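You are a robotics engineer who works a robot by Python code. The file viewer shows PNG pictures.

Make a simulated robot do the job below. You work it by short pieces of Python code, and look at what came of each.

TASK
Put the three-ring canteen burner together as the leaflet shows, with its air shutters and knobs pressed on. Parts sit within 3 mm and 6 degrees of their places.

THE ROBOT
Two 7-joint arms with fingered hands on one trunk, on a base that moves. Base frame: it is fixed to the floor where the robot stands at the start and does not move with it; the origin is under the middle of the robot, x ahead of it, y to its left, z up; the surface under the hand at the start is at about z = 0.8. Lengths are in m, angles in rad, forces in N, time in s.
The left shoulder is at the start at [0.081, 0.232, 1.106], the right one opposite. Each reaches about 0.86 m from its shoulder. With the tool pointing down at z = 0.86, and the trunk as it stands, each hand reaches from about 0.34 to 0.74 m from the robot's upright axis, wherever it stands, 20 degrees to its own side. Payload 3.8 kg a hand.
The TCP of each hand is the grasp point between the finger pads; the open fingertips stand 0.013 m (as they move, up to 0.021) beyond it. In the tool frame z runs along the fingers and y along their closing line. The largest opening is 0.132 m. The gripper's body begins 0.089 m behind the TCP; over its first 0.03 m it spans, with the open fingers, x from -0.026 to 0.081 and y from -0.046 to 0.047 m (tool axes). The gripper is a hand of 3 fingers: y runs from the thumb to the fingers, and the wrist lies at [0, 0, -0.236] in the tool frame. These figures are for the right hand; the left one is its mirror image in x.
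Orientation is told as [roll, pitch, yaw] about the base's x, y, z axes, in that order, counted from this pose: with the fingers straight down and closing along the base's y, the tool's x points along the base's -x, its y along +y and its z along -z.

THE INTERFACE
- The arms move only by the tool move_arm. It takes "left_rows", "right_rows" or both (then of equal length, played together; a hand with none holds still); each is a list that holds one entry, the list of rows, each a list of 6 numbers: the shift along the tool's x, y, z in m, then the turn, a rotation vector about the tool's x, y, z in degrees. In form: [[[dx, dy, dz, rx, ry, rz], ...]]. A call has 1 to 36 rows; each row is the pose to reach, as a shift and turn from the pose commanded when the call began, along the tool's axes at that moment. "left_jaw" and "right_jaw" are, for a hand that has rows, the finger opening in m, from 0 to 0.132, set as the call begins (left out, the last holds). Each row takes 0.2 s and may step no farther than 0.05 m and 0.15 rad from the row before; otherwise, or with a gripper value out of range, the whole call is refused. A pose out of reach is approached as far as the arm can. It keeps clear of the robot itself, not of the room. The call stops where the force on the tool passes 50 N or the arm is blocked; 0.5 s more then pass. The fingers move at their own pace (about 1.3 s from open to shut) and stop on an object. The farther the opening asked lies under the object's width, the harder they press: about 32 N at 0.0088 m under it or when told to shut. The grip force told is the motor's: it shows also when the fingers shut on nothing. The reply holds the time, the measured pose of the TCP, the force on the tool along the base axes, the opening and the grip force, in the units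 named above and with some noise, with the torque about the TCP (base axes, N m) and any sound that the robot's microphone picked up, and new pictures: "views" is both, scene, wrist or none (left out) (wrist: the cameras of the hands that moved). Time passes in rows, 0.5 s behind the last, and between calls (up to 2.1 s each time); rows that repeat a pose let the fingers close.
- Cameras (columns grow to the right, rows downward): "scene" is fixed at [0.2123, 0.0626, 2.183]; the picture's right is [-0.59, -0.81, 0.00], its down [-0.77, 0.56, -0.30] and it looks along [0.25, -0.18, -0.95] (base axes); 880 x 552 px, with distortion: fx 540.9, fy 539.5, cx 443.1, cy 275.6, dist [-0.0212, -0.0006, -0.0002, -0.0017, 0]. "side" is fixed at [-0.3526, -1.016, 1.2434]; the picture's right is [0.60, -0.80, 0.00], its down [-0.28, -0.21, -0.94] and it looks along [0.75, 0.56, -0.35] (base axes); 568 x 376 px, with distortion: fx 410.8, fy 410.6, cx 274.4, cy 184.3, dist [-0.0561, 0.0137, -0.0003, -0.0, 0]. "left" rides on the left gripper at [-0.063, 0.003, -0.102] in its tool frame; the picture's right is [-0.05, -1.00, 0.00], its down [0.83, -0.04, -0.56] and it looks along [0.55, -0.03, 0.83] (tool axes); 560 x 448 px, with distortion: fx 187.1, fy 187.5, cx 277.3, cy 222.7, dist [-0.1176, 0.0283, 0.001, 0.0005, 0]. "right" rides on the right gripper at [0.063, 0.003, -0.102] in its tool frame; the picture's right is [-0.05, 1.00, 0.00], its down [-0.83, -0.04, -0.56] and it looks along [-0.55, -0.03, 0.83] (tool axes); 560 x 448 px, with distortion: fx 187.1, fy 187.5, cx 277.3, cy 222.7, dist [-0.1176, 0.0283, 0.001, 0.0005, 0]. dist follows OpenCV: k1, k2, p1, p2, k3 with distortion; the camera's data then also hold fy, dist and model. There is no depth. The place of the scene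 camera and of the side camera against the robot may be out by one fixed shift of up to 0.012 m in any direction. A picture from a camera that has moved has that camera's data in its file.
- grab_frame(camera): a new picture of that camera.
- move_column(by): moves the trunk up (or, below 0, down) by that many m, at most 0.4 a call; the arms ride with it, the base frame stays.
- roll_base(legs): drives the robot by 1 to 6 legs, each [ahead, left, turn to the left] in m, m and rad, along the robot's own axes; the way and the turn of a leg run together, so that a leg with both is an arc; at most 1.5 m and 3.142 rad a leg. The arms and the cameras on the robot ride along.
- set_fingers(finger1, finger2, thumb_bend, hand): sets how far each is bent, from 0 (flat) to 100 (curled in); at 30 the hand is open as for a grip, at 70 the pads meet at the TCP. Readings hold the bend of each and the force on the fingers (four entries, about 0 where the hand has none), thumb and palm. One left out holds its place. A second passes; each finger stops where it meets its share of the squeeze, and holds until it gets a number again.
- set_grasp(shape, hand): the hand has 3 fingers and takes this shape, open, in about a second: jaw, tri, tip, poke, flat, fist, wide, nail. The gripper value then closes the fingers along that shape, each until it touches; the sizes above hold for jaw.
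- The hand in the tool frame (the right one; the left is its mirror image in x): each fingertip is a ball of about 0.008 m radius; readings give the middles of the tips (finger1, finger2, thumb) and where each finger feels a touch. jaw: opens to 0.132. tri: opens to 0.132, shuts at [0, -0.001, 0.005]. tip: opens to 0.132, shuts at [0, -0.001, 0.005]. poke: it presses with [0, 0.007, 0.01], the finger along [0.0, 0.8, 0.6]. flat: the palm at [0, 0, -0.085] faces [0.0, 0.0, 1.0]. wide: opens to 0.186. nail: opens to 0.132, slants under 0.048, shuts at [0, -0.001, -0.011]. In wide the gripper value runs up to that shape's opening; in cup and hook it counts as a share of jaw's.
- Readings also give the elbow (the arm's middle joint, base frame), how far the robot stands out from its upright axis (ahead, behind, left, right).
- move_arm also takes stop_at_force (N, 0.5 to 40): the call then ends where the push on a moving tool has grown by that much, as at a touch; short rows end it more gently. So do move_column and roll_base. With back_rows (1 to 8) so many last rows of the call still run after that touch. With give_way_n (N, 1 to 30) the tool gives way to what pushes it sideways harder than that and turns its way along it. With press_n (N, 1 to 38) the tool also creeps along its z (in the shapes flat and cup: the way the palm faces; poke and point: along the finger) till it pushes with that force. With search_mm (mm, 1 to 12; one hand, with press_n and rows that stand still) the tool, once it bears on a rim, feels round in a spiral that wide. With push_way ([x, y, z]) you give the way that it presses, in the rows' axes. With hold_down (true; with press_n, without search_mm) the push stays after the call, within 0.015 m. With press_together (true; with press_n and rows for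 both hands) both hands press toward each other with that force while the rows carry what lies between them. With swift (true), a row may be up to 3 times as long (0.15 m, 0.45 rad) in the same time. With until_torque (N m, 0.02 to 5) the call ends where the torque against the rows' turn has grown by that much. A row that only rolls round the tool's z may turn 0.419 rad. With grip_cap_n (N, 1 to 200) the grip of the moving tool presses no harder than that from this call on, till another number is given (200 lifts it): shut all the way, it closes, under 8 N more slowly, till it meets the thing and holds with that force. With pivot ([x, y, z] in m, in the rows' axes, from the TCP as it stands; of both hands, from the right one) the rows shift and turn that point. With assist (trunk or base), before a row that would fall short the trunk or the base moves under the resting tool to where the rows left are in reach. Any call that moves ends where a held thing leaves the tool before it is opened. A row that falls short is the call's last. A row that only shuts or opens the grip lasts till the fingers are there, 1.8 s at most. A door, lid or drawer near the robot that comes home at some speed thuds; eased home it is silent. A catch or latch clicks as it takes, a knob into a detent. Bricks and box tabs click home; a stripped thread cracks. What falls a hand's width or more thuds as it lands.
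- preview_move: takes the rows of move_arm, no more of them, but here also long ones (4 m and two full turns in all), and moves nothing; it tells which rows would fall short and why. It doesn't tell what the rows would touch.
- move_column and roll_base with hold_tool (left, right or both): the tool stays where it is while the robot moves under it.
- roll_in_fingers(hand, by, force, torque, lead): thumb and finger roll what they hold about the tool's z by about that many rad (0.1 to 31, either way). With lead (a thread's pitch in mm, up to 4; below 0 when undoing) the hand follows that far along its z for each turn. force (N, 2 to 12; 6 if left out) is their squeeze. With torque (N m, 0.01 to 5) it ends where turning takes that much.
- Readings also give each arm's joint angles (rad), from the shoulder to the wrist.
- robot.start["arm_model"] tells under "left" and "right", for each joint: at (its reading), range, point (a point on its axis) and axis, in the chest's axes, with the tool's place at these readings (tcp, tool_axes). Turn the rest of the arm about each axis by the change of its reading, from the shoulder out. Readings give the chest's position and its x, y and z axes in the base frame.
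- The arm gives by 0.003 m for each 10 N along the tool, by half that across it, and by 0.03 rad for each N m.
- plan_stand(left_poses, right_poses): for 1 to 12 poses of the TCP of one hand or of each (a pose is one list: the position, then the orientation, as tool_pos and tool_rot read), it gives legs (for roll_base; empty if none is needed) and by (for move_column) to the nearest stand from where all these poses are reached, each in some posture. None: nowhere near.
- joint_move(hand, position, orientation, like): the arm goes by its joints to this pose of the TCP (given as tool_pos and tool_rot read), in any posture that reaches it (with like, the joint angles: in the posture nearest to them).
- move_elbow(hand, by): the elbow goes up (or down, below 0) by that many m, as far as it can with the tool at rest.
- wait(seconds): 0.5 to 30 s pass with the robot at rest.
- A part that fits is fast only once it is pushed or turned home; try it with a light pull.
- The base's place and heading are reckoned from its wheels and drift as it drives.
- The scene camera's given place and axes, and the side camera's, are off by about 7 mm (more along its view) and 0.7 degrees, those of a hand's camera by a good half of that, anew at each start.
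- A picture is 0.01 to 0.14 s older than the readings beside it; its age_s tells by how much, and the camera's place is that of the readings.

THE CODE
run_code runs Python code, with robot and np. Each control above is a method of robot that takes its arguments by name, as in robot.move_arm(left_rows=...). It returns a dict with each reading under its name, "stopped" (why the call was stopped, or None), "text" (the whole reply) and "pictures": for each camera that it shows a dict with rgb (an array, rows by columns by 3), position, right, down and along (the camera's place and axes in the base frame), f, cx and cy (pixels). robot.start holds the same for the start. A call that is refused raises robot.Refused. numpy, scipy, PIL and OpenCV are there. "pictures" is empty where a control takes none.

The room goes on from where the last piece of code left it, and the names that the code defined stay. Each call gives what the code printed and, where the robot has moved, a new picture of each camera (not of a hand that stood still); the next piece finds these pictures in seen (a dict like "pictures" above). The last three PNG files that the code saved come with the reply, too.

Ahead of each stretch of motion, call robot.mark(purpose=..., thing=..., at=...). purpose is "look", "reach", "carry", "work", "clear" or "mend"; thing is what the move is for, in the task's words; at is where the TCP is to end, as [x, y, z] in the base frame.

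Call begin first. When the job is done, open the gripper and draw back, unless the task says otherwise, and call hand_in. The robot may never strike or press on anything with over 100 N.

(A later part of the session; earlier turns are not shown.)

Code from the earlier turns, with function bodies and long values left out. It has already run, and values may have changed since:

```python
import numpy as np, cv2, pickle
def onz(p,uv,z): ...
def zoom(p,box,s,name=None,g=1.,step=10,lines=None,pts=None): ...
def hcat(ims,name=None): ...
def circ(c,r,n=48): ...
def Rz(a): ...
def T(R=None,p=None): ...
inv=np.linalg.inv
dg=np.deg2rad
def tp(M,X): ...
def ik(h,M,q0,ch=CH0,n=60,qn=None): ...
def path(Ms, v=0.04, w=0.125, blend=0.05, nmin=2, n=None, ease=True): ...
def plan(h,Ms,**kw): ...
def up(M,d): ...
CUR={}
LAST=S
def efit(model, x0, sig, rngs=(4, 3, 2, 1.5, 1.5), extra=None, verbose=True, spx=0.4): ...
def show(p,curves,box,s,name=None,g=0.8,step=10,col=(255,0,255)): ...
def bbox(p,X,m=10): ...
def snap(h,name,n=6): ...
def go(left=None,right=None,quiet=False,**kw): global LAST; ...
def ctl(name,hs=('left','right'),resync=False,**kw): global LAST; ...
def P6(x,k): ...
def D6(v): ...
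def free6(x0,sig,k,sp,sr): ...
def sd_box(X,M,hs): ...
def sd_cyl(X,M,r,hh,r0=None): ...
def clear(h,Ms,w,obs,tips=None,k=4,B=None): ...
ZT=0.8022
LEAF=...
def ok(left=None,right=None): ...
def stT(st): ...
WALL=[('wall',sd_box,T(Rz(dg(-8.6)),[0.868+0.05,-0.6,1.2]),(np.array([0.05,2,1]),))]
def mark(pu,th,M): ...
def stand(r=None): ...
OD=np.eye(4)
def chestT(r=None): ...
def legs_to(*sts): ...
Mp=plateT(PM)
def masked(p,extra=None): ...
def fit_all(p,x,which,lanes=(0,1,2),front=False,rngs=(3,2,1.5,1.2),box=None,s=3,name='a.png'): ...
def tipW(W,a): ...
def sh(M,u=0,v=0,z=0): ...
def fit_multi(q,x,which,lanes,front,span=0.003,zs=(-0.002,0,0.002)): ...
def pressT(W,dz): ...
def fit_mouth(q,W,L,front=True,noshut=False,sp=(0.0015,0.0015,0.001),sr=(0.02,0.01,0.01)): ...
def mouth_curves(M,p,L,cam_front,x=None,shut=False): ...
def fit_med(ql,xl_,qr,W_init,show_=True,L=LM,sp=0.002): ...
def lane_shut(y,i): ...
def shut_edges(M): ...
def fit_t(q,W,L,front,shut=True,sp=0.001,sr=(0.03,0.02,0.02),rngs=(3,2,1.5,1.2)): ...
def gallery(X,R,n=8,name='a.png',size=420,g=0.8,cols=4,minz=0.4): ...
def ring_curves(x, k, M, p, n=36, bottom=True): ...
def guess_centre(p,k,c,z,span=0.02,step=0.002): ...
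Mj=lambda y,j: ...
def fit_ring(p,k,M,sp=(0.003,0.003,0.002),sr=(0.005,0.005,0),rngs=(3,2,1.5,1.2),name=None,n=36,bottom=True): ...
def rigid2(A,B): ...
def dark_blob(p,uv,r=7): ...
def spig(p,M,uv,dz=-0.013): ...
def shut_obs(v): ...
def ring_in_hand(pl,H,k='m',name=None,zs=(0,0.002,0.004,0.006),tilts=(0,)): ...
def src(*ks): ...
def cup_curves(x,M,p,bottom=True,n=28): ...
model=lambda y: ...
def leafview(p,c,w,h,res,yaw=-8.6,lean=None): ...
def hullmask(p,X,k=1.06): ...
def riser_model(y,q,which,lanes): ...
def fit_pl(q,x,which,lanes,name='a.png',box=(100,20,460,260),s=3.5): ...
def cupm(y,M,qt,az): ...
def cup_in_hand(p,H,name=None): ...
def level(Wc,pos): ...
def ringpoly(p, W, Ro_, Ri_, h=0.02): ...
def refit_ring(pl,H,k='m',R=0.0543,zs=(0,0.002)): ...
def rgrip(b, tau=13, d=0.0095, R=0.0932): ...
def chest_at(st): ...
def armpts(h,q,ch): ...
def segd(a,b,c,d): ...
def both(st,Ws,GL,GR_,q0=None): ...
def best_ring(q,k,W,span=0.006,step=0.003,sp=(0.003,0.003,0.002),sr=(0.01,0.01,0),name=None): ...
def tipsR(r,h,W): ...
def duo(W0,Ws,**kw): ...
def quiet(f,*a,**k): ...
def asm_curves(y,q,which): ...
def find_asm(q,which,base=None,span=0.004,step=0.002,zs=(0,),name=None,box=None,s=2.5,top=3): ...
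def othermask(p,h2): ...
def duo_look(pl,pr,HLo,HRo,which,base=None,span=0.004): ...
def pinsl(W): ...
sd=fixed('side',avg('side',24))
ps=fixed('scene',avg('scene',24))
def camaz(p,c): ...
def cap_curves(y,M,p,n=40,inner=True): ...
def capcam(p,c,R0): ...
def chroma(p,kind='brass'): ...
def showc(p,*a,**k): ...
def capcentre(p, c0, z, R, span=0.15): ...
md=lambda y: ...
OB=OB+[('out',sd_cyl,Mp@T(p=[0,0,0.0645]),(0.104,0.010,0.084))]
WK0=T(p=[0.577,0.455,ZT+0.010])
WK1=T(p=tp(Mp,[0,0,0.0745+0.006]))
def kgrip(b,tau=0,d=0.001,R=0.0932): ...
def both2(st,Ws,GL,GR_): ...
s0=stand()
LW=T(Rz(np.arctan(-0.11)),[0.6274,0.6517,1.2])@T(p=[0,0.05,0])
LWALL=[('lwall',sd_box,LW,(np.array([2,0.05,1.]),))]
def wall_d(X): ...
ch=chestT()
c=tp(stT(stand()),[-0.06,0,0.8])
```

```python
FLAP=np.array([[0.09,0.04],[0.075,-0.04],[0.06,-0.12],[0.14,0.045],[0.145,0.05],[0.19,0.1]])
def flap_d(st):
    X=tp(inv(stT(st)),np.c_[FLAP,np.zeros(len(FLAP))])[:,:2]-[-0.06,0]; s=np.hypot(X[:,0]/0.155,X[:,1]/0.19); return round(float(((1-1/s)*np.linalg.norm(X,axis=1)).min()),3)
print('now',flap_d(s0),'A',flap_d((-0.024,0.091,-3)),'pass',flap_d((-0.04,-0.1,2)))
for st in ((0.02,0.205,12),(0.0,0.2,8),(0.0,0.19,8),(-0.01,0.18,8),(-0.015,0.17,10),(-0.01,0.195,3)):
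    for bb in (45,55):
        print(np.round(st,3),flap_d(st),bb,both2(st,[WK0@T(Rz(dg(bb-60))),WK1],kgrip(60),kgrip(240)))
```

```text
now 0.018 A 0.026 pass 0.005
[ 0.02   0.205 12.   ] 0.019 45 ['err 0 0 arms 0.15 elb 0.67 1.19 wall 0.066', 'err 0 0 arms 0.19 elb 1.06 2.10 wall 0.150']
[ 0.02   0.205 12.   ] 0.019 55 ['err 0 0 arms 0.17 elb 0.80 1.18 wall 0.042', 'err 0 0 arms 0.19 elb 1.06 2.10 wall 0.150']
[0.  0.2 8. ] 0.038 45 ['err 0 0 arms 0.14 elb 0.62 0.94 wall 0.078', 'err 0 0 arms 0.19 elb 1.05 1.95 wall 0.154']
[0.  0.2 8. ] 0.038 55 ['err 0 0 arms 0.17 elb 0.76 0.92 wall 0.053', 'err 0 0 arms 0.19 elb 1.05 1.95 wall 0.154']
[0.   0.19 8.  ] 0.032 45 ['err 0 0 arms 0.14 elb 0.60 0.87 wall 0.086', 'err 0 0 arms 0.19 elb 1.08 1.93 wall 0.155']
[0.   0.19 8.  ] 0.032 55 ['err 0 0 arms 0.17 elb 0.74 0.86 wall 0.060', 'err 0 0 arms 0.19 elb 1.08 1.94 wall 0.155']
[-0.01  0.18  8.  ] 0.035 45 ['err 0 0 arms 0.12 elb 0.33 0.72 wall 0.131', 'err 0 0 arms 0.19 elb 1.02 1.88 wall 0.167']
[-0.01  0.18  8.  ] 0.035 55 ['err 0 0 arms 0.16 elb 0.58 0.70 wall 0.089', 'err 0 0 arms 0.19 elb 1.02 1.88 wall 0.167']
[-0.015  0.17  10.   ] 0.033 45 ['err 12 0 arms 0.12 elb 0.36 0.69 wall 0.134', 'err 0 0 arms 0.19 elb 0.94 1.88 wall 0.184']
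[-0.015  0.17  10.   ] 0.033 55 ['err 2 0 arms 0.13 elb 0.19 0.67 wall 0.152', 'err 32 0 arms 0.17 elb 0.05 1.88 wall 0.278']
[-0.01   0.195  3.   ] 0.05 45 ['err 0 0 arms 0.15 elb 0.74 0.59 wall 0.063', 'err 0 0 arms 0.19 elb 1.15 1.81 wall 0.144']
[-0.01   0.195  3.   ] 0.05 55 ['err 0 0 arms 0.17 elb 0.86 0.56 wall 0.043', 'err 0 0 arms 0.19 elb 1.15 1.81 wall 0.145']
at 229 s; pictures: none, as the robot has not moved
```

```python
SK=(0.0,0.19,8); KL=kgrip(57,tau=0); KR=kgrip(237,tau=0)
Dst=stT(stand())@inv(stT(SK))
HLv=Dst@up(WK0@KL,0.125); HRv=Dst@up(WK0@KR,0.125); print(HLv[:3,3],HRv[:3,3])
L0=CUR['left'].copy(); R0_=CUR['right'].copy()
PL=[up(L0,0.004),up(L0,0.014)]+path([up(L0,0.014),up(L0,0.06),HLv],v=0.035,blend=0.02,n=9)
PR=[up(R0_,0.004),up(R0_,0.014)]+path([up(R0_,0.014),up(R0_,0.06),HRv],v=0.035,blend=0.02,n=9)
print([round(np.linalg.norm(tp(a,[0,0,-0.236])-tp(c,[0,0,-0.236])),2) for a,c in zip(PL,PR)])
print(clear('left',PL[1:],0.026,OB+LEAF),clear('right',PR[1:],0.026,OB),clear('left',PL[4:],0.036,OB+LEAF),clear('right',PR[4:],0.036,OB))
ok(PL,PR)
mark('reach','outer brass cap',WK0@KL)
r=go(left=PL,right=PR,left_jaw=0.027,right_jaw=0.027)
pl=snap('left','L86',8); pr=snap('right','R80',8)
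q=masked(pr); q['mask']=q['mask']|othermask(pr,'left')
y,im=find_asm(q,['q1','q2','q3','q4','mid','cup','out'],name='a.png',s=2); print({k:round(y[k]*1e3,2) for k in ('mu','mv','ou','ov')})
```

```text
[0.7295 0.3952 0.9407] [0.5968 0.2643 0.9407]
[np.float64(0.29), np.float64(0.29), np.float64(0.29), np.float64(0.3), np.float64(0.28), np.float64(0.26), np.float64(0.24), np.float64(0.22), np.float64(0.2), np.float64(0.19), np.float64(0.19)]
[('out', 2.8), ('mid', 7.3), ('q2', 20.9), ('r3', 33.2)] [('out', 2.0), ('mid', 3.1), ('q3', 19.9), ('shortris', 20.4)] [('q2', 31.8), ('out', 46.2), ('mid', 55.6), ('cup', 81.8)] [('out', 36.2), ('cup', 36.2), ('q2', 36.2), ('mid', 36.2)]
every row is in reach
t=231.3 stopped: None
  left pos [0.748, 0.3858, 0.9388] rot [-0.009, 0.01, -0.805] F [-0.8, 0.4, -0.2] M [-0.01, -0.01, 0.01] w 0.0267 g 0.1
     q [1.93, 0.812, -1.304, 0.747, -1.504, 1.655, -1.929] elbow [0.4698, 0.4883, 1.1535] ff [0.0, 0.0, 0.0, 0.0, 0.0, 0.0]
  right pos [0.6107, 0.2557, 0.9423] rot [-0.001, -0.003, 2.347] F [-0.4, -0.5, -0.3] M [0.0, 0.0, -0.04] w 0.0272 g 0.1
     q [2.066, 0.237, -1.215, 0.895, -1.56, 1.67, 0.241] elbow [0.4321, 0.02, 1.1462] ff [0.0, 0.0, 0.0, 0.0, 0.0, 0.0]
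  > left joints allow a turn about the tool's z of: [1.047, -4.887]
  > right joints allow a turn about the tool's z of: [2.793, -3.142]
     meas [0.7287 0.3939 0.9381] minus goal [-0.77 -1.32 -2.6   0.07  0.8  -0.2 ] 
     meas [0.5937 0.2632 0.9425] minus goal [-3.06 -1.15  1.85  0.16  0.11  0.36] 
[(217, [4.9, -0.18, -1.32, -0.29, -0.05, -0.07]), (217, [4.9, -0.19, -1.32, -0.3, -0.05, -0.06]), (217, [4.89, -0.19, -1.32, -0.29, -0.04, -0.06])]
{'mu': np.float64(0.01), 'mv': np.float64(0.17), 'ou': np.float64(-0.5), 'ov': np.float64(0.56)}
at 231 s; pictures: scene, right, left, side, a.png
```

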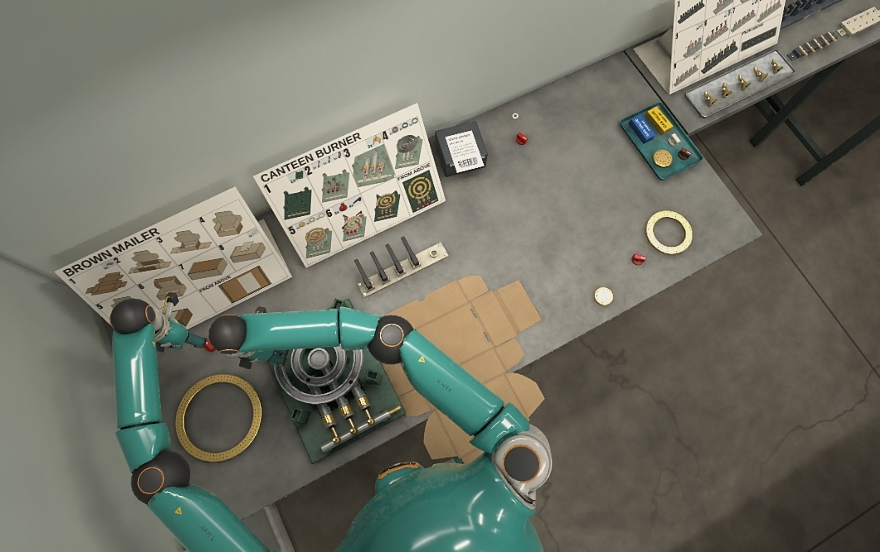

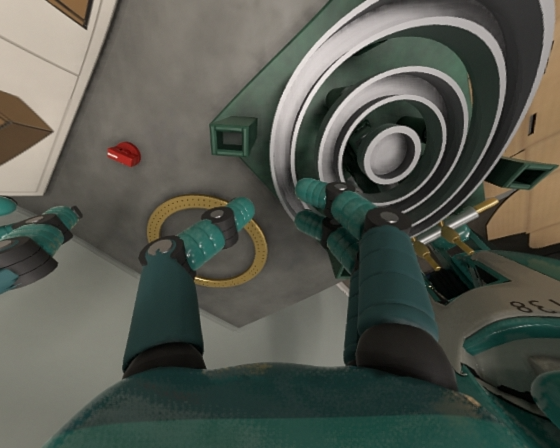

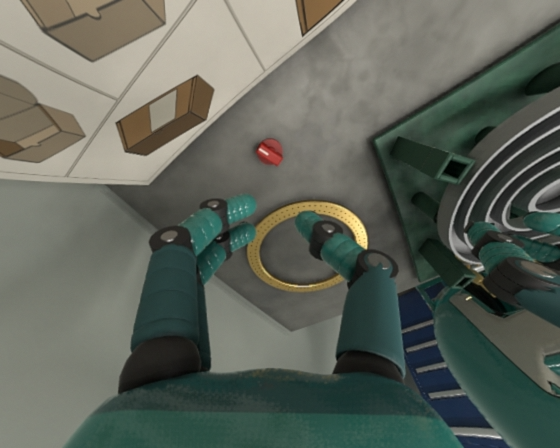

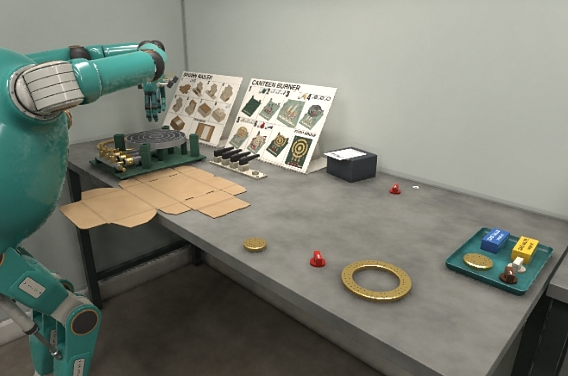

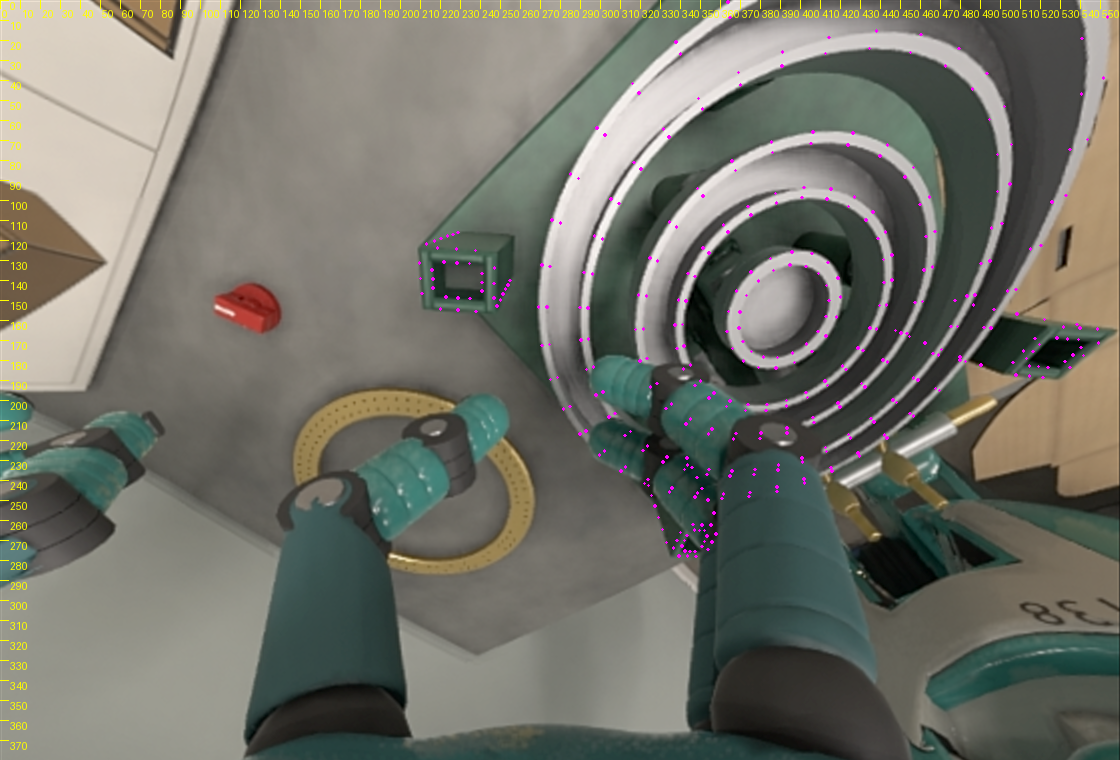

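```python
lg_=legs_to(SK); print(lg_)
r=ctl('roll_base',resync=True,legs=lg_); print(stand(),flap_d(stand()),'elbow-wall',wall_d(tp(OD,r['left_elbow'])))
pl=snap('left','L87',12); pr=snap('right','R81',12)
KG=dict(Ro=0.1042,Ri=0.0825,t=0.0056)
def fit_cap(p,W,G,mask=None,sp=(0.003,0.003,0.002),sr=(0.005,0.005,0),free=None,rngs=(4,3,2,1.5,1.2),inner=True,verbose=True,n=48):
    q=chroma(p); q['mask']=masked(p)['mask'] if mask is None else mask
    d=tp(inv(W),p['position']); q.update(az=np.rad2deg(np.arctan2(d[1],d[0])),rho=np.hypot(*d[:2]),R0=(G['Ro'],G['Ri']))
    x0=dict(G); sig=dict(free or {}); free6(x0,sig,'k',sp,sr)
    md=lambda y:cap_curves(y,W@D6(P6(y,'k')),q,n,inner)
    y=efit(md,x0,sig,rngs=rngs,verbose=verbose); cs=[c for _,_,c,_ in md(y)]; bb=np.array(bbox(p,np.vstack([c[0] for c in cs]),8)); bb=np.clip(bb,[0,0,0,0],[560,400,560,400])
    return W@D6(P6(y,'k')),y,show(p,cs,bb,min(800/(bb[2]-bb[0]),800/(bb[3]-bb[1])))
ims=[]; WKs={}
for h,p,h2 in (('left',pl,'right'),('right',pr,'left')):
    c=capcentre(p,[0.577,0.455],ZT+0.008,(0.104,0.084))
    W,y,im=fit_cap(p,T(p=[c[0],c[1],ZT+0.0095]),KG,masked(p)['mask']|othermask(p,h2),free=dict(Ri=0.001,t=0.001)); print(h,W[:3,3]); ims.append(im); WKs[h]=W
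hcat(ims,'a.png')
```

```text
[[-0.0429, -0.0035, 0.2164]]
t=232.8 stopped: None
  left pos [0.6438, 0.5295, 0.9385] rot [-0.008, 0.005, -0.572] F [-0.1, 0.6, -0.5] M [-0.02, -0.02, -0.02] w 0.0267 g 0.0
     q [1.929, 0.819, -1.302, 0.761, -1.504, 1.649, -1.915] elbow [0.3483, 0.5701, 1.151] ff [0.0, 0.0, 0.0, 0.0, 0.0, 0.0]
  right pos [0.5407, 0.3735, 0.9416] rot [-0.002, -0.001, 2.568] F [0.0, 0.5, -0.5] M [-0.01, -0.01, 0.02] w 0.0272 g 0.1
     q [2.066, 0.237, -1.215, 0.897, -1.562, 1.669, 0.243] elbow [0.4172, 0.1016, 1.1489] ff [0.1, 0.0, 0.0, 0.0, 0.0, 0.0]
     meas left [0.6242 0.5367 0.9383] minus cur [-105.32  141.46   -2.42   -0.17    0.43   13.17]
     meas right [0.5222 0.3806 0.9414] minus cur [-74.57 116.27   0.73   0.14  -0.01  13.09]
[-0.0014  0.1887  8.3783] 0.032 elbow-wall 0.10915208609899267
Ri=0.0820(0.0002) t=0.0056(0.0007) k0=-0.0062(0.0002) k1=0.0016(0.0002) k2=-0.0006(0.0005) k3=-0.0012(0.0043) k4=-0.0016(0.0043)
  n 85 median px 0.22 in 0.7px 0.98
left [0.5778 0.4626 0.8111]
Ri=0.0828(0.0003) t=0.0056(0.0006) k0=0.0000(0.0002) k1=-0.0004(0.0002) k2=-0.0017(0.0005) k3=-0.0003(0.0042) k4=0.0008(0.0043)
  n 81 median px 0.19 in 0.7px 0.94
right [0.576  0.4626 0.81  ]
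at 233 s; pictures: scene, right, left, side, a.png
```

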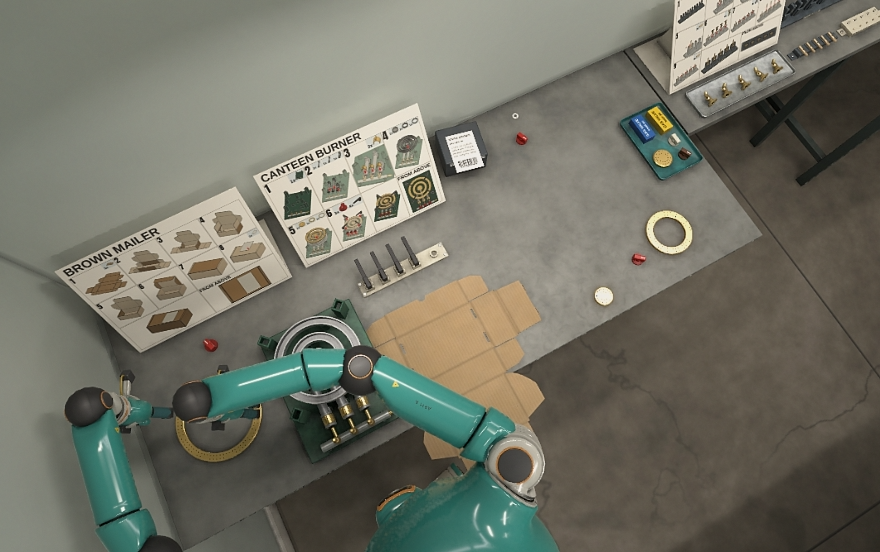

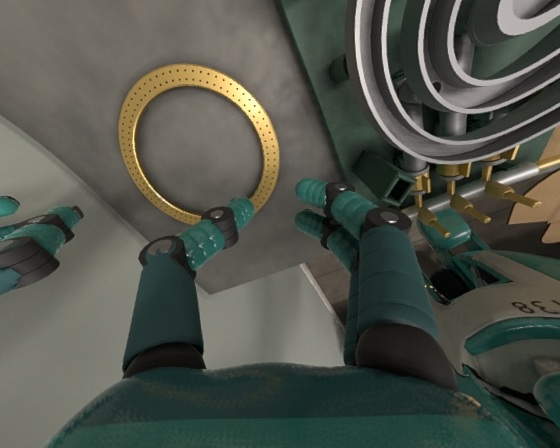

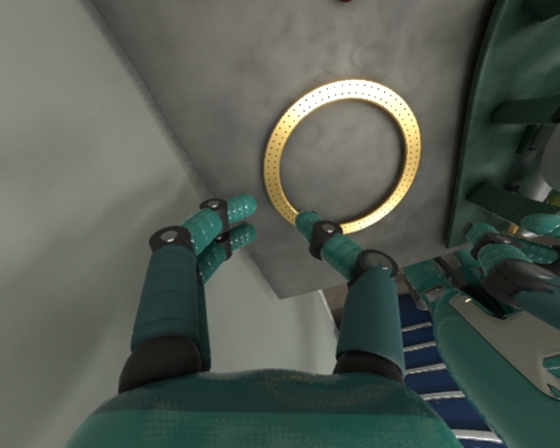

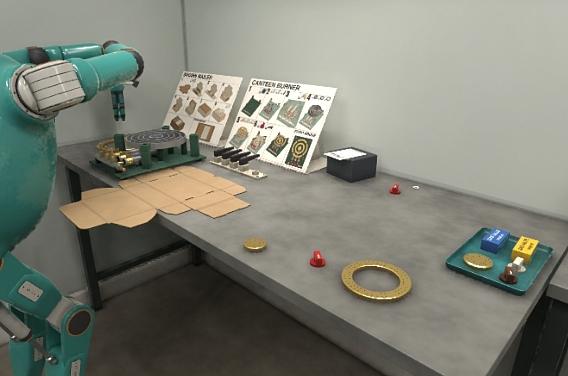

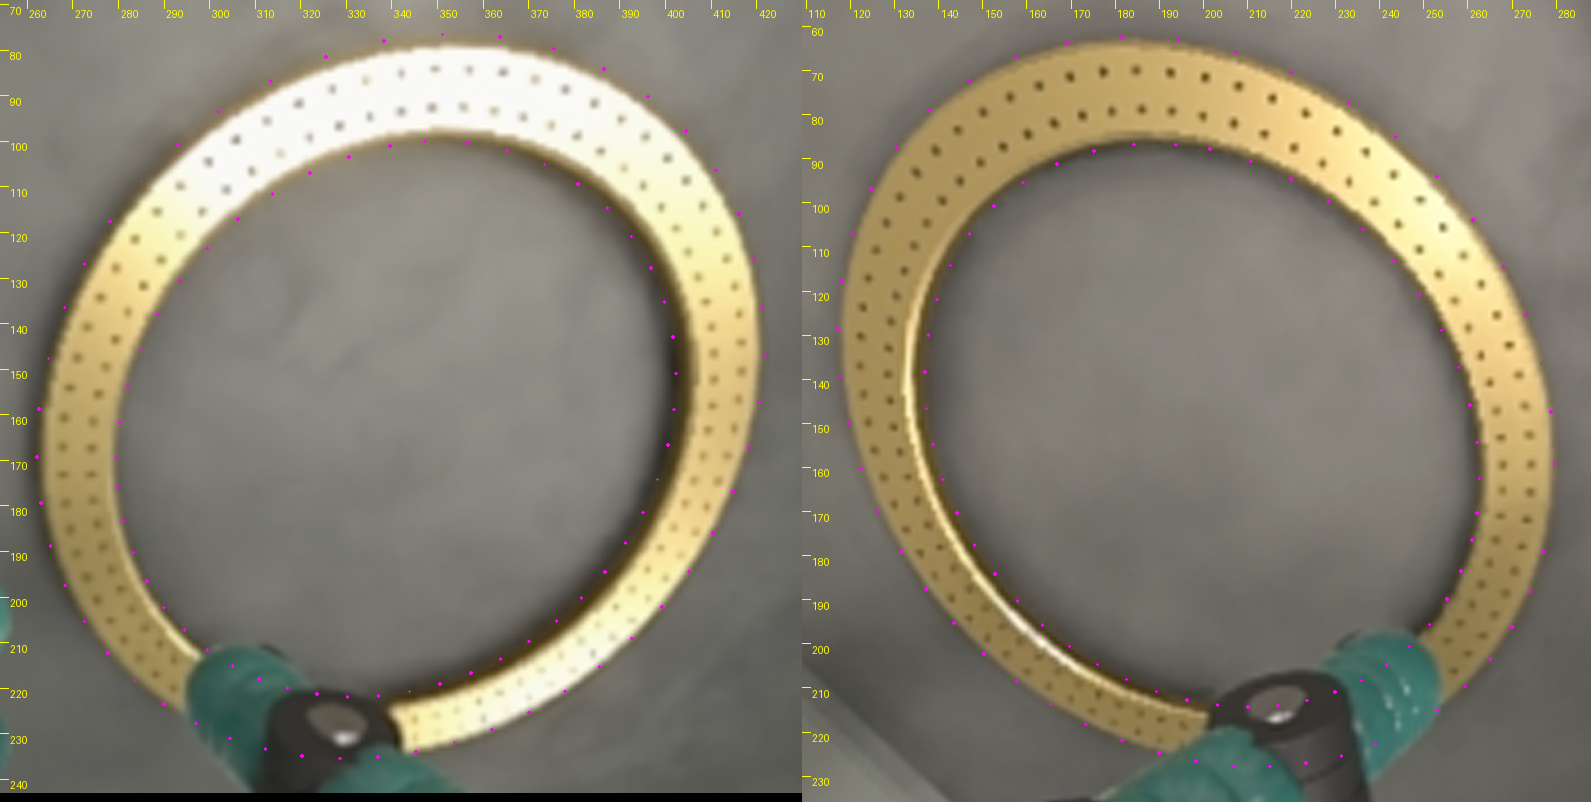

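```python
def flat(W,z): return T(p=[W[0,3],W[1,3],z])
gl=flat(WKs['left'],ZT+0.0135)@kgrip(57,0,0.0045,0.0935); gr=flat(WKs['right'],ZT+0.0135)@kgrip(237,0,0.0045,0.0935); print(gl[:3,3],gr[:3,3])
PL=plan('left',[up(gl,0.04),up(gl,0.005)],v=0.026,blend=0.02,n=7); PR=plan('right',[up(gr,0.04),up(gr,0.005)],v=0.026,blend=0.02,n=7)
print(clear('right',PR,0.034,OB),clear('left',PL,0.034,OB+LWALL))
ok(PL,PR)
r=go(left=PL,right=PR,left_jaw=0.034,right_jaw=0.034); print('elbow-wall',wall_d(tp(OD,r['left_elbow'])))
pl=snap('left','L88',12); pr=snap('right','R82',12)
ims=[]
for h,p,h2 in (('left',pl,'right'),('right',pr,'left')):
    W,y,im=fit_cap(p,flat(WKs[h],ZT+0.0095),KG,masked(p)['mask']|othermask(p,h2),free=dict(Ri=0.001,t=0.001,Ro=0.0005)); print(h,W[:3,3]); ims.append(im); WKs[h]=W; tipsR(r,h,W)
hcat(ims,'a.png')
```

```text
[0.6287 0.541  0.8157] [0.5251 0.3842 0.8157]
[('plate', 28.9), ('out', 42.3), ('q4', 43.3), ('r4', 59.3)] [('lwall', 48.7), ('plate', 191.8), ('r4', 206.4), ('out', 207.3)]
every row is in reach
t=234.7 stopped: None
  left pos [0.6485, 0.5341, 0.8218] rot [-0.001, 0.008, -0.581] F [-0.1, -0.2, -0.4] M [0.02, 0.0, -0.01] w 0.0333 g 0.0
     q [1.759, 0.737, -1.326, 0.691, -1.545, 1.457, -1.96] elbow [0.3546, 0.5607, 1.0894] ff [0.1, 0.0, 0.0, 0.0, 0.1, 0.0]
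  right pos [0.5426, 0.3783, 0.8208] rot [0.0, -0.003, 2.557] F [-0.7, -0.2, -0.2] M [-0.01, -0.04, 0.01] w 0.0347 g 0.1
     q [1.897, 0.155, -1.311, 0.833, -1.651, 1.489, 0.222] elbow [0.4108, 0.1105, 1.0859] ff [0.0, 0.0, 0.0, 0.0, 0.0, 0.1]
  > left joints allow a turn about the tool's z of: [1.047, -4.887]
  > right joints allow a turn about the tool's z of: [2.793, -3.142]
     meas [0.6292 0.5416 0.8208] minus goal [0.53 0.55 0.08 0.24 0.32 0.16] 
     meas [0.5242 0.3857 0.8203] minus goal [-0.91  1.54 -0.42  0.11  0.16  0.17] 
elbow-wall 0.1177392322312431
Ri=0.0830(0.0004) t=0.0059(0.0003) Ro=0.1039(0.0004) k0=-0.0012(0.0005) k1=-0.0000(0.0003) k2=-0.0017(0.0005) k3=-0.0028(0.0024) k4=0.0061(0.0025)
  n 68 median px 0.26 in 0.7px 0.91
left [0.5766 0.4626 0.81  ]
left R [119.3 119.9  68.7] z [6.7 6.5 6.9]
Ri=0.0832(0.0004) t=0.0071(0.0005) Ro=0.1040(0.0004) k0=0.0011(0.0002) k1=-0.0012(0.0005) k2=-0.0016(0.0006) k3=-0.0047(0.0027) k4=-0.0045(0.0032)
  n 66 median px 0.34 in 0.7px 0.85
right [0.5771 0.4614 0.8101]
right R [118.  119.   67.1] z [5.9 6.1 6.1]
at 235 s; pictures: scene, right, left, side, a.png
```

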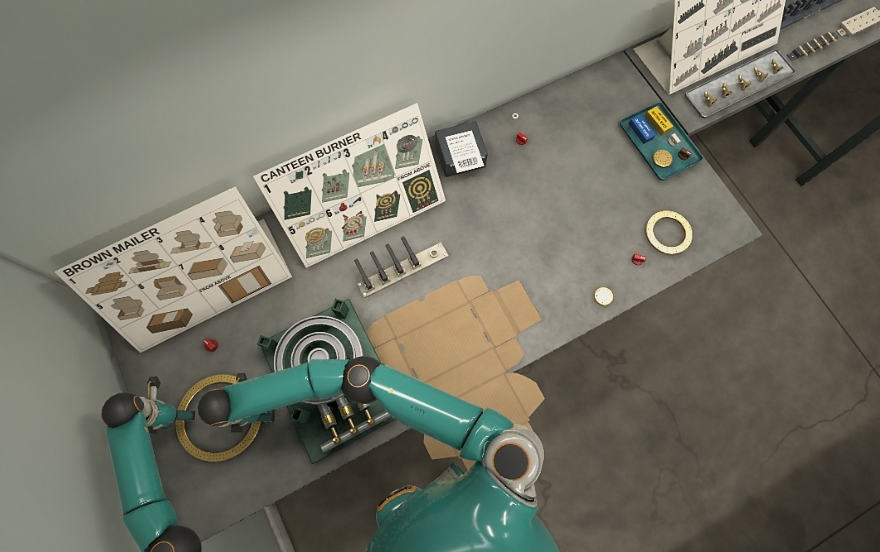

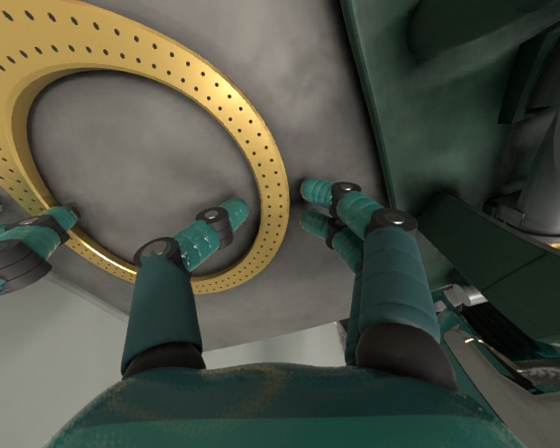

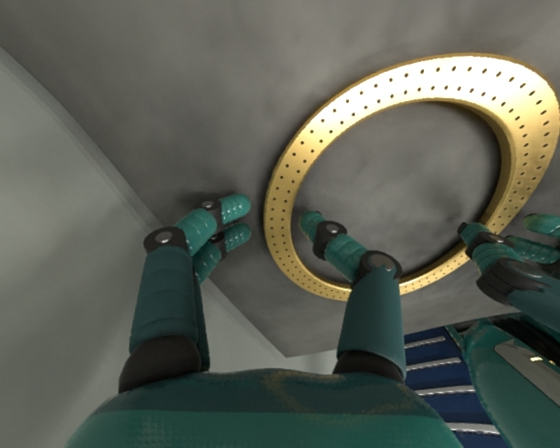

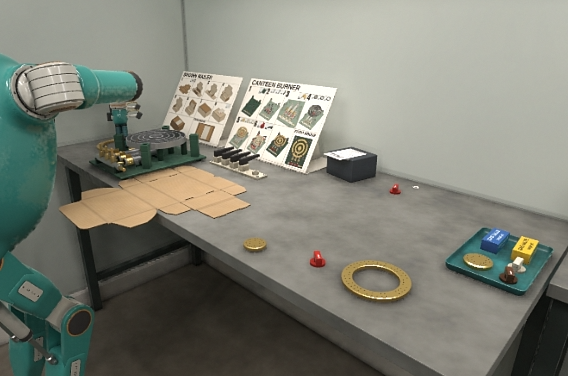

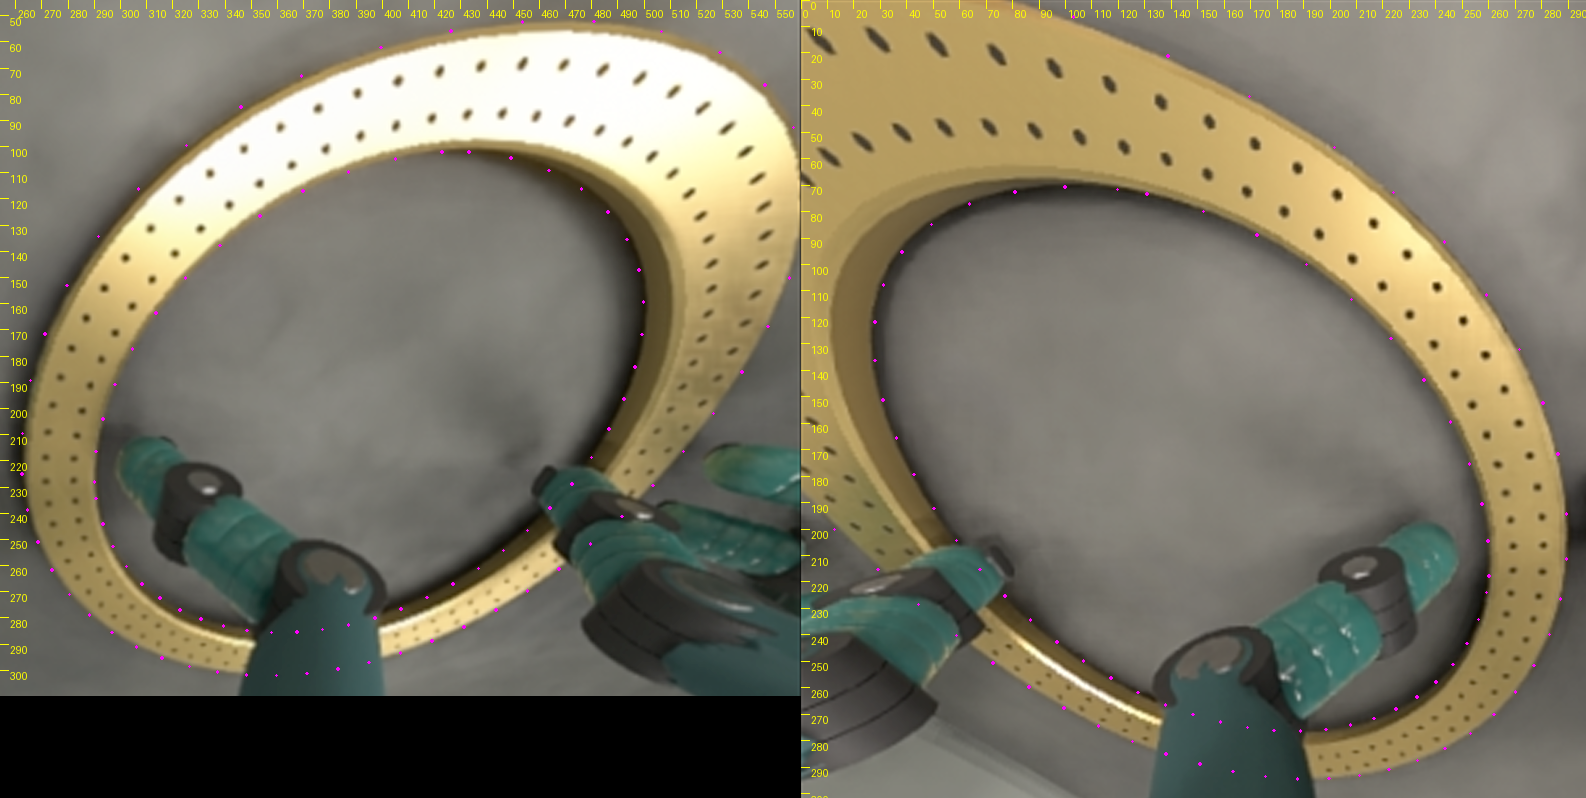

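```python
L0=CUR['left']@T(p=[0,-0.0003,0]); R0_=CUR['right']@T(p=[0,0.0007,0])
r=go(left=[up(L0,-0.002),up(L0,-0.004),up(L0,-0.0045)],right=[up(R0_,-0.002),up(R0_,-0.0035),up(R0_,-0.004)],press_n=2.5)
print(r['left_fingertips'],r['right_fingertips'],r.get('left_touch'),r.get('right_touch'))
```

```text
t=235.5 stopped: None
  left pos [0.649, 0.5346, 0.8144] rot [0.003, 0.006, -0.581] F [0.1, 0.5, 2.3] M [0.02, 0.03, -0.03] w 0.0329 g 0.1
     q [1.751, 0.731, -1.326, 0.686, -1.546, 1.445, -1.963] elbow [0.3539, 0.5582, 1.0898] ff [1.0, 0.2, 0.0, 0.1, 0.9, 0.0]
  right pos [0.5423, 0.3772, 0.8149] rot [-0.002, -0.002, 2.557] F [-0.4, 0.0, 0.4] M [-0.02, -0.03, 0.02] w 0.035 g 0.1
     q [1.888, 0.154, -1.316, 0.831, -1.656, 1.48, 0.22] elbow [0.4078, 0.1125, 1.0808] ff [0.4, 0.0, 0.0, 0.0, 0.0, 0.0]
  > left joints allow a turn about the tool's z of: [1.047, -4.887]
  > right joints allow a turn about the tool's z of: [2.793, -3.142]
     meas [0.6293 0.5419 0.8144] minus goal [ 0.77  1.14 -1.82  0.31  0.13  0.25] RESYNC
     meas [0.5247 0.3835 0.8144] minus goal [-0.02 -0.06 -2.28  0.13  0.04  0.09] RESYNC
[[-0.0114, 0.0245, 0.0048], [0.0115, 0.0253, 0.0049], [-0.0005, -0.0255, 0.0042]] [[0.0119, 0.0245, 0.0045], [-0.0122, 0.0251, 0.0044], [0.0007, -0.026, 0.0044]] [[-0.0141, 0.024, 0.0149], None, [-0.0028, -0.0293, 0.014]] [[0.0128, 0.0254, 0.0154], None, None]
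at 236 s; pictures: scene, right, left, side
```

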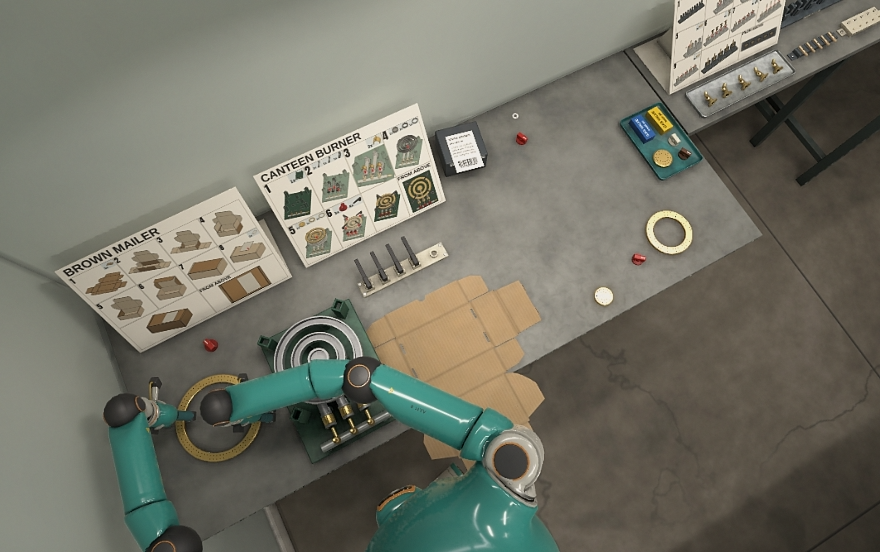

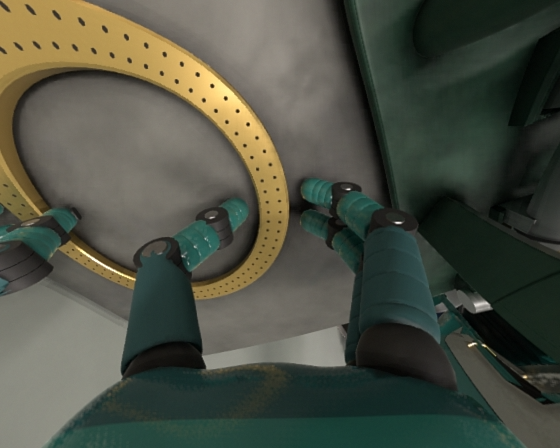

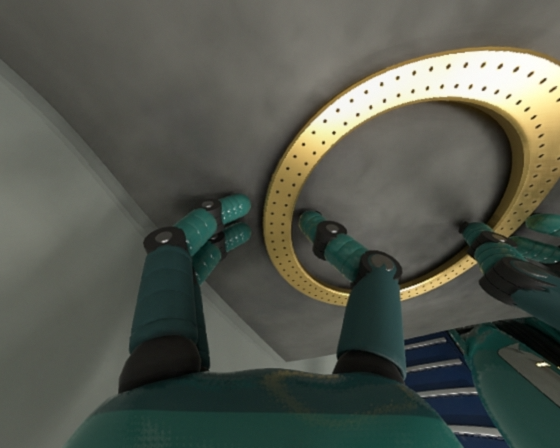

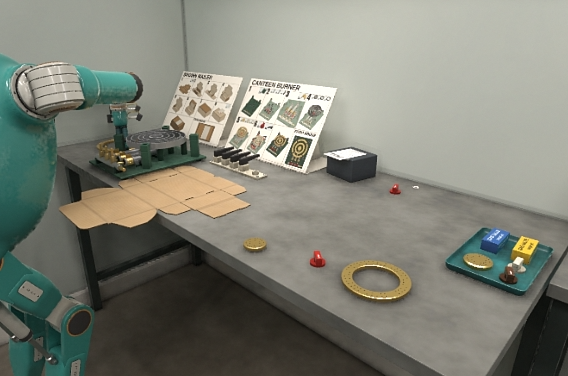

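```python
r=go(left=[CUR['left']],right=[CUR['right']],left_jaw=0.008,right_jaw=0.008,grip_cap_n=18)
print(r['left_fingertips'],r['right_fingertips'],r.get('left_touch'),r.get('right_touch'))
pl=snap('left','L89',12); pr=snap('right','R83',12)
ims=[]
for h,p,h2 in (('left',pl,'right'),('right',pr,'left')):
    W,y,im=fit_cap(p,WKs[h],dict(Ro=0.104,Ri=0.083,t=0.0063),masked(p)['mask']|othermask(p,h2),sr=(0.02,0.02,0)); print(h,W[:3,3]); ims.append(im); WKs[h]=W; tipsR(r,h,W)
hcat(ims,'a.png')
```

```text
t=236.6 stopped: None
  left pos [0.6477, 0.5331, 0.8139] rot [-0.001, 0.005, -0.582] F [-1.9, -1.7, 0.7] M [-0.03, 0.01, -0.03] w 0.0169 g 17.7
     q [1.749, 0.731, -1.326, 0.688, -1.545, 1.447, -1.963] elbow [0.3539, 0.5582, 1.0898] ff [5.8, 6.6, 0.0, 0.1, 15.0, 0.0]
  right pos [0.5422, 0.3775, 0.8147] rot [-0.002, -0.003, 2.557] F [0.0, 1.5, 0.6] M [0.0, 0.0, -0.02] w 0.0165 g 17.7
     q [1.888, 0.154, -1.316, 0.831, -1.656, 1.478, 0.22] elbow [0.4078, 0.1125, 1.0808] ff [6.2, 6.3, 0.1, 0.1, 13.9, 0.1]
  > left joints allow a turn about the tool's z of: [1.047, -4.887]
  > right joints allow a turn about the tool's z of: [2.793, -3.142]
     meas [0.6282 0.5407 0.8141] minus goal [-1.17 -1.19 -0.25 -0.22  0.12 -0.09] 
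     meas [0.5246 0.3838 0.8142] minus goal [-0.1   0.3  -0.24  0.06  0.01  0.02] 
[[-0.0122, 0.0139, 0.0041], [0.011, 0.0137, 0.0039], [-0.0006, -0.0157, 0.003]] [[0.0122, 0.0135, 0.0044], [-0.0117, 0.0137, 0.0044], [0.0007, -0.0152, 0.0026]] [[-0.011, 0.0084, 0.0046], [0.0117, 0.0078, 0.0056], [0.0005, -0.0092, 0.005]] [[0.0111, 0.0081, 0.0047], [-0.0108, 0.0081, 0.0052], [-0.001, -0.0093, 0.0052]]
k0=0.0019(0.0001) k1=0.0018(0.0002) k2=0.0000(0.0002) k3=0.0079(0.0031) k4=0.0027(0.0030)
  n 59 median px 0.34 in 0.7px 0.81
left [0.5785 0.4644 0.8099]
left R [107.4 106.9  77. ] z [0.5 0.6 1.4]
k0=-0.0005(0.0002) k1=0.0004(0.0001) k2=-0.0012(0.0002) k3=-0.0018(0.0027) k4=-0.0031(0.0031)
  n 57 median px 0.23 in 0.7px 0.84
right [0.5766 0.4618 0.8089]
right R [108.  108.4  78.7] z [0.8 1.1 2.8]
at 237 s; pictures: scene, right, left, side, a.png
```

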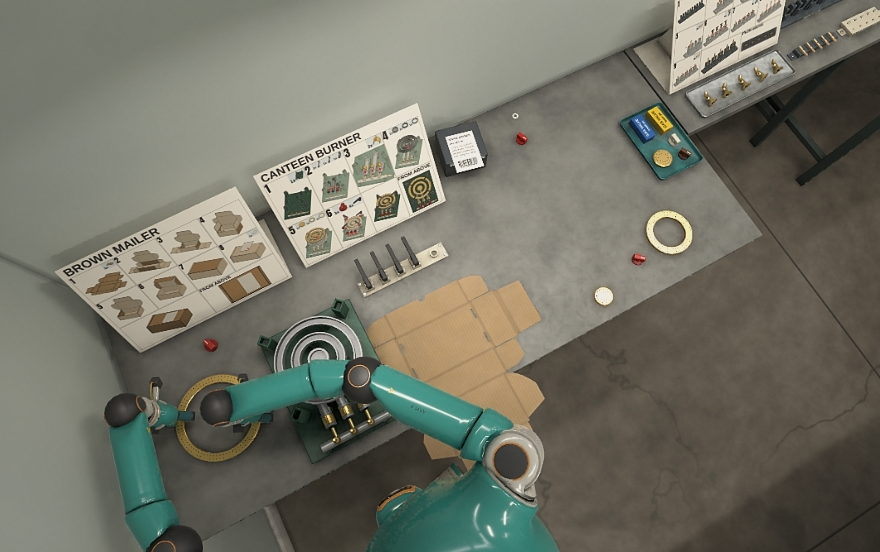

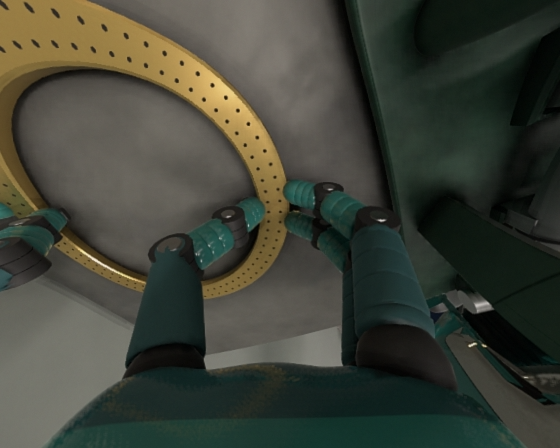

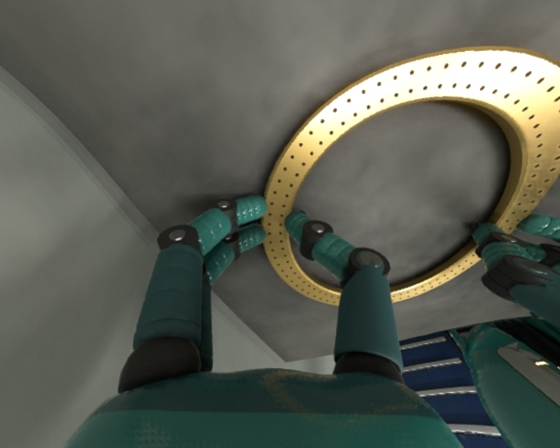

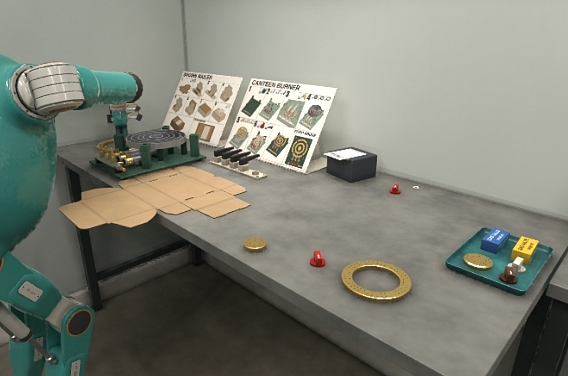

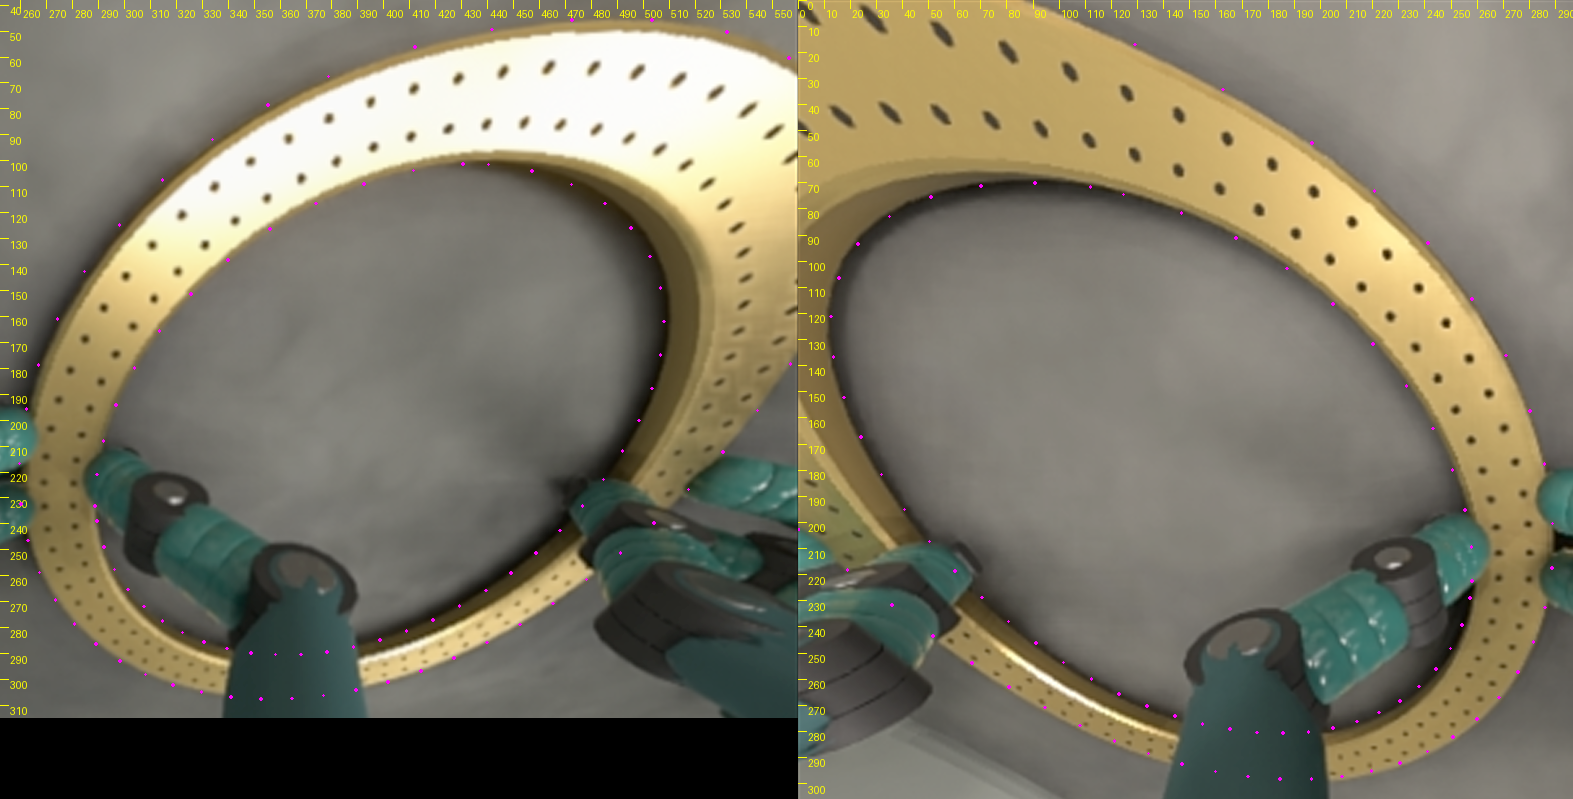

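```python
HK={h:inv(CUR[h])@WKs[h] for h in WKs}
L0=CUR['left'].copy(); R0_=CUR['right'].copy()
mark('carry','outer brass cap',WK1@kgrip(60))
r=go(left=[up(L0,d) for d in (0.003,0.009,0.015)],right=[up(R0_,d) for d in (0.003,0.009,0.015)])
print(r['left_fingertips'],r['right_fingertips'],r.get('left_touch'),r.get('right_touch'))
pl=snap('left','L90',12); pr=snap('right','R84',12)
ims=[]; KG=dict(Ro=0.104,Ri=0.083,t=0.0063)
for h,p,h2 in (('left',pl,'right'),('right',pr,'left')):
    W,y,im=fit_cap(p,CUR[h]@HK[h],KG,masked(p)['mask']|othermask(p,h2),sr=(0.02,0.02,0)); print(h,W[:3,3]); ims.append(im); WKs[h]=W; tipsR(r,h,W)
hcat(ims,'a.png')
```

```text
t=238.0 stopped: stopped in row 3 (right hand): the held thing left the tool; the commanded pose is now the measured one
  left pos [0.6479, 0.5337, 0.8301] rot [0.0, -0.001, -0.584] F [0.1, -0.6, -0.4] M [0.02, 0.02, 0.0] w 0.0064 g 15.0
     q [1.768, 0.759, -1.321, 0.724, -1.541, 1.466, -1.948] elbow [0.3534, 0.5637, 1.0973] ff [0.1, 0.0, 0.0, 0.0, 0.1, 0.1]
  right pos [0.5429, 0.3775, 0.8313] rot [-0.002, -0.002, 2.557] F [-0.4, 0.1, -0.4] M [-0.02, -0.02, 0.0] w 0.0073 g 0.1
     q [1.913, 0.164, -1.304, 0.843, -1.642, 1.503, 0.227] elbow [0.4136, 0.1083, 1.0888] ff [0.1, 0.1, 0.0, 0.1, 0.0, 0.0]
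  > left joints allow a turn about the tool's z of: [1.047, -4.887]
  > right joints allow a turn about the tool's z of: [2.793, -3.142]
  > stopped in row 3 (right hand): the held thing left the tool; the commanded pose is now the measured one
     meas [0.6286 0.5415 0.8305] minus goal [-0.7  -0.48  1.17 -0.34 -0.18 -0.07] RESYNC
     meas [0.5247 0.385  0.831 ] minus goal [-0.03  1.41  1.54  0.03  0.    0.03] RESYNC
[[-0.0116, 0.0047, 0.0017], [0.0117, 0.0045, 0.0018], [-0.0005, -0.0035, -0.0005]] [[0.0121, 0.0119, 0.0049], [-0.0123, 0.0115, 0.0048], [-0.0003, -0.0117, 0.0032]] None None
k0=-0.0003(0.0002) k1=0.0010(0.0005) k2=0.0010(0.0008) k3=-0.0080(0.0086) k4=0.0202(0.0077)
  n 21 median px 0.2 in 0.7px 0.86
left [0.5775 0.465  0.8274]
left R [97.5 97.  88.4] z [3.7 3.2 5.5]
k0=-0.0009(0.0004) k1=-0.0009(0.0002) k2=0.0017(0.0008) k3=0.0245(0.0093) k4=0.0215(0.0073)
  n 19 median px 0.15 in 0.7px 0.89
right [0.5757 0.4623 0.8273]
right R [105.2 105.   81. ] z [-0.2 -0.5  1.2]
at 238 s; pictures: scene, right, left, side, a.png
```

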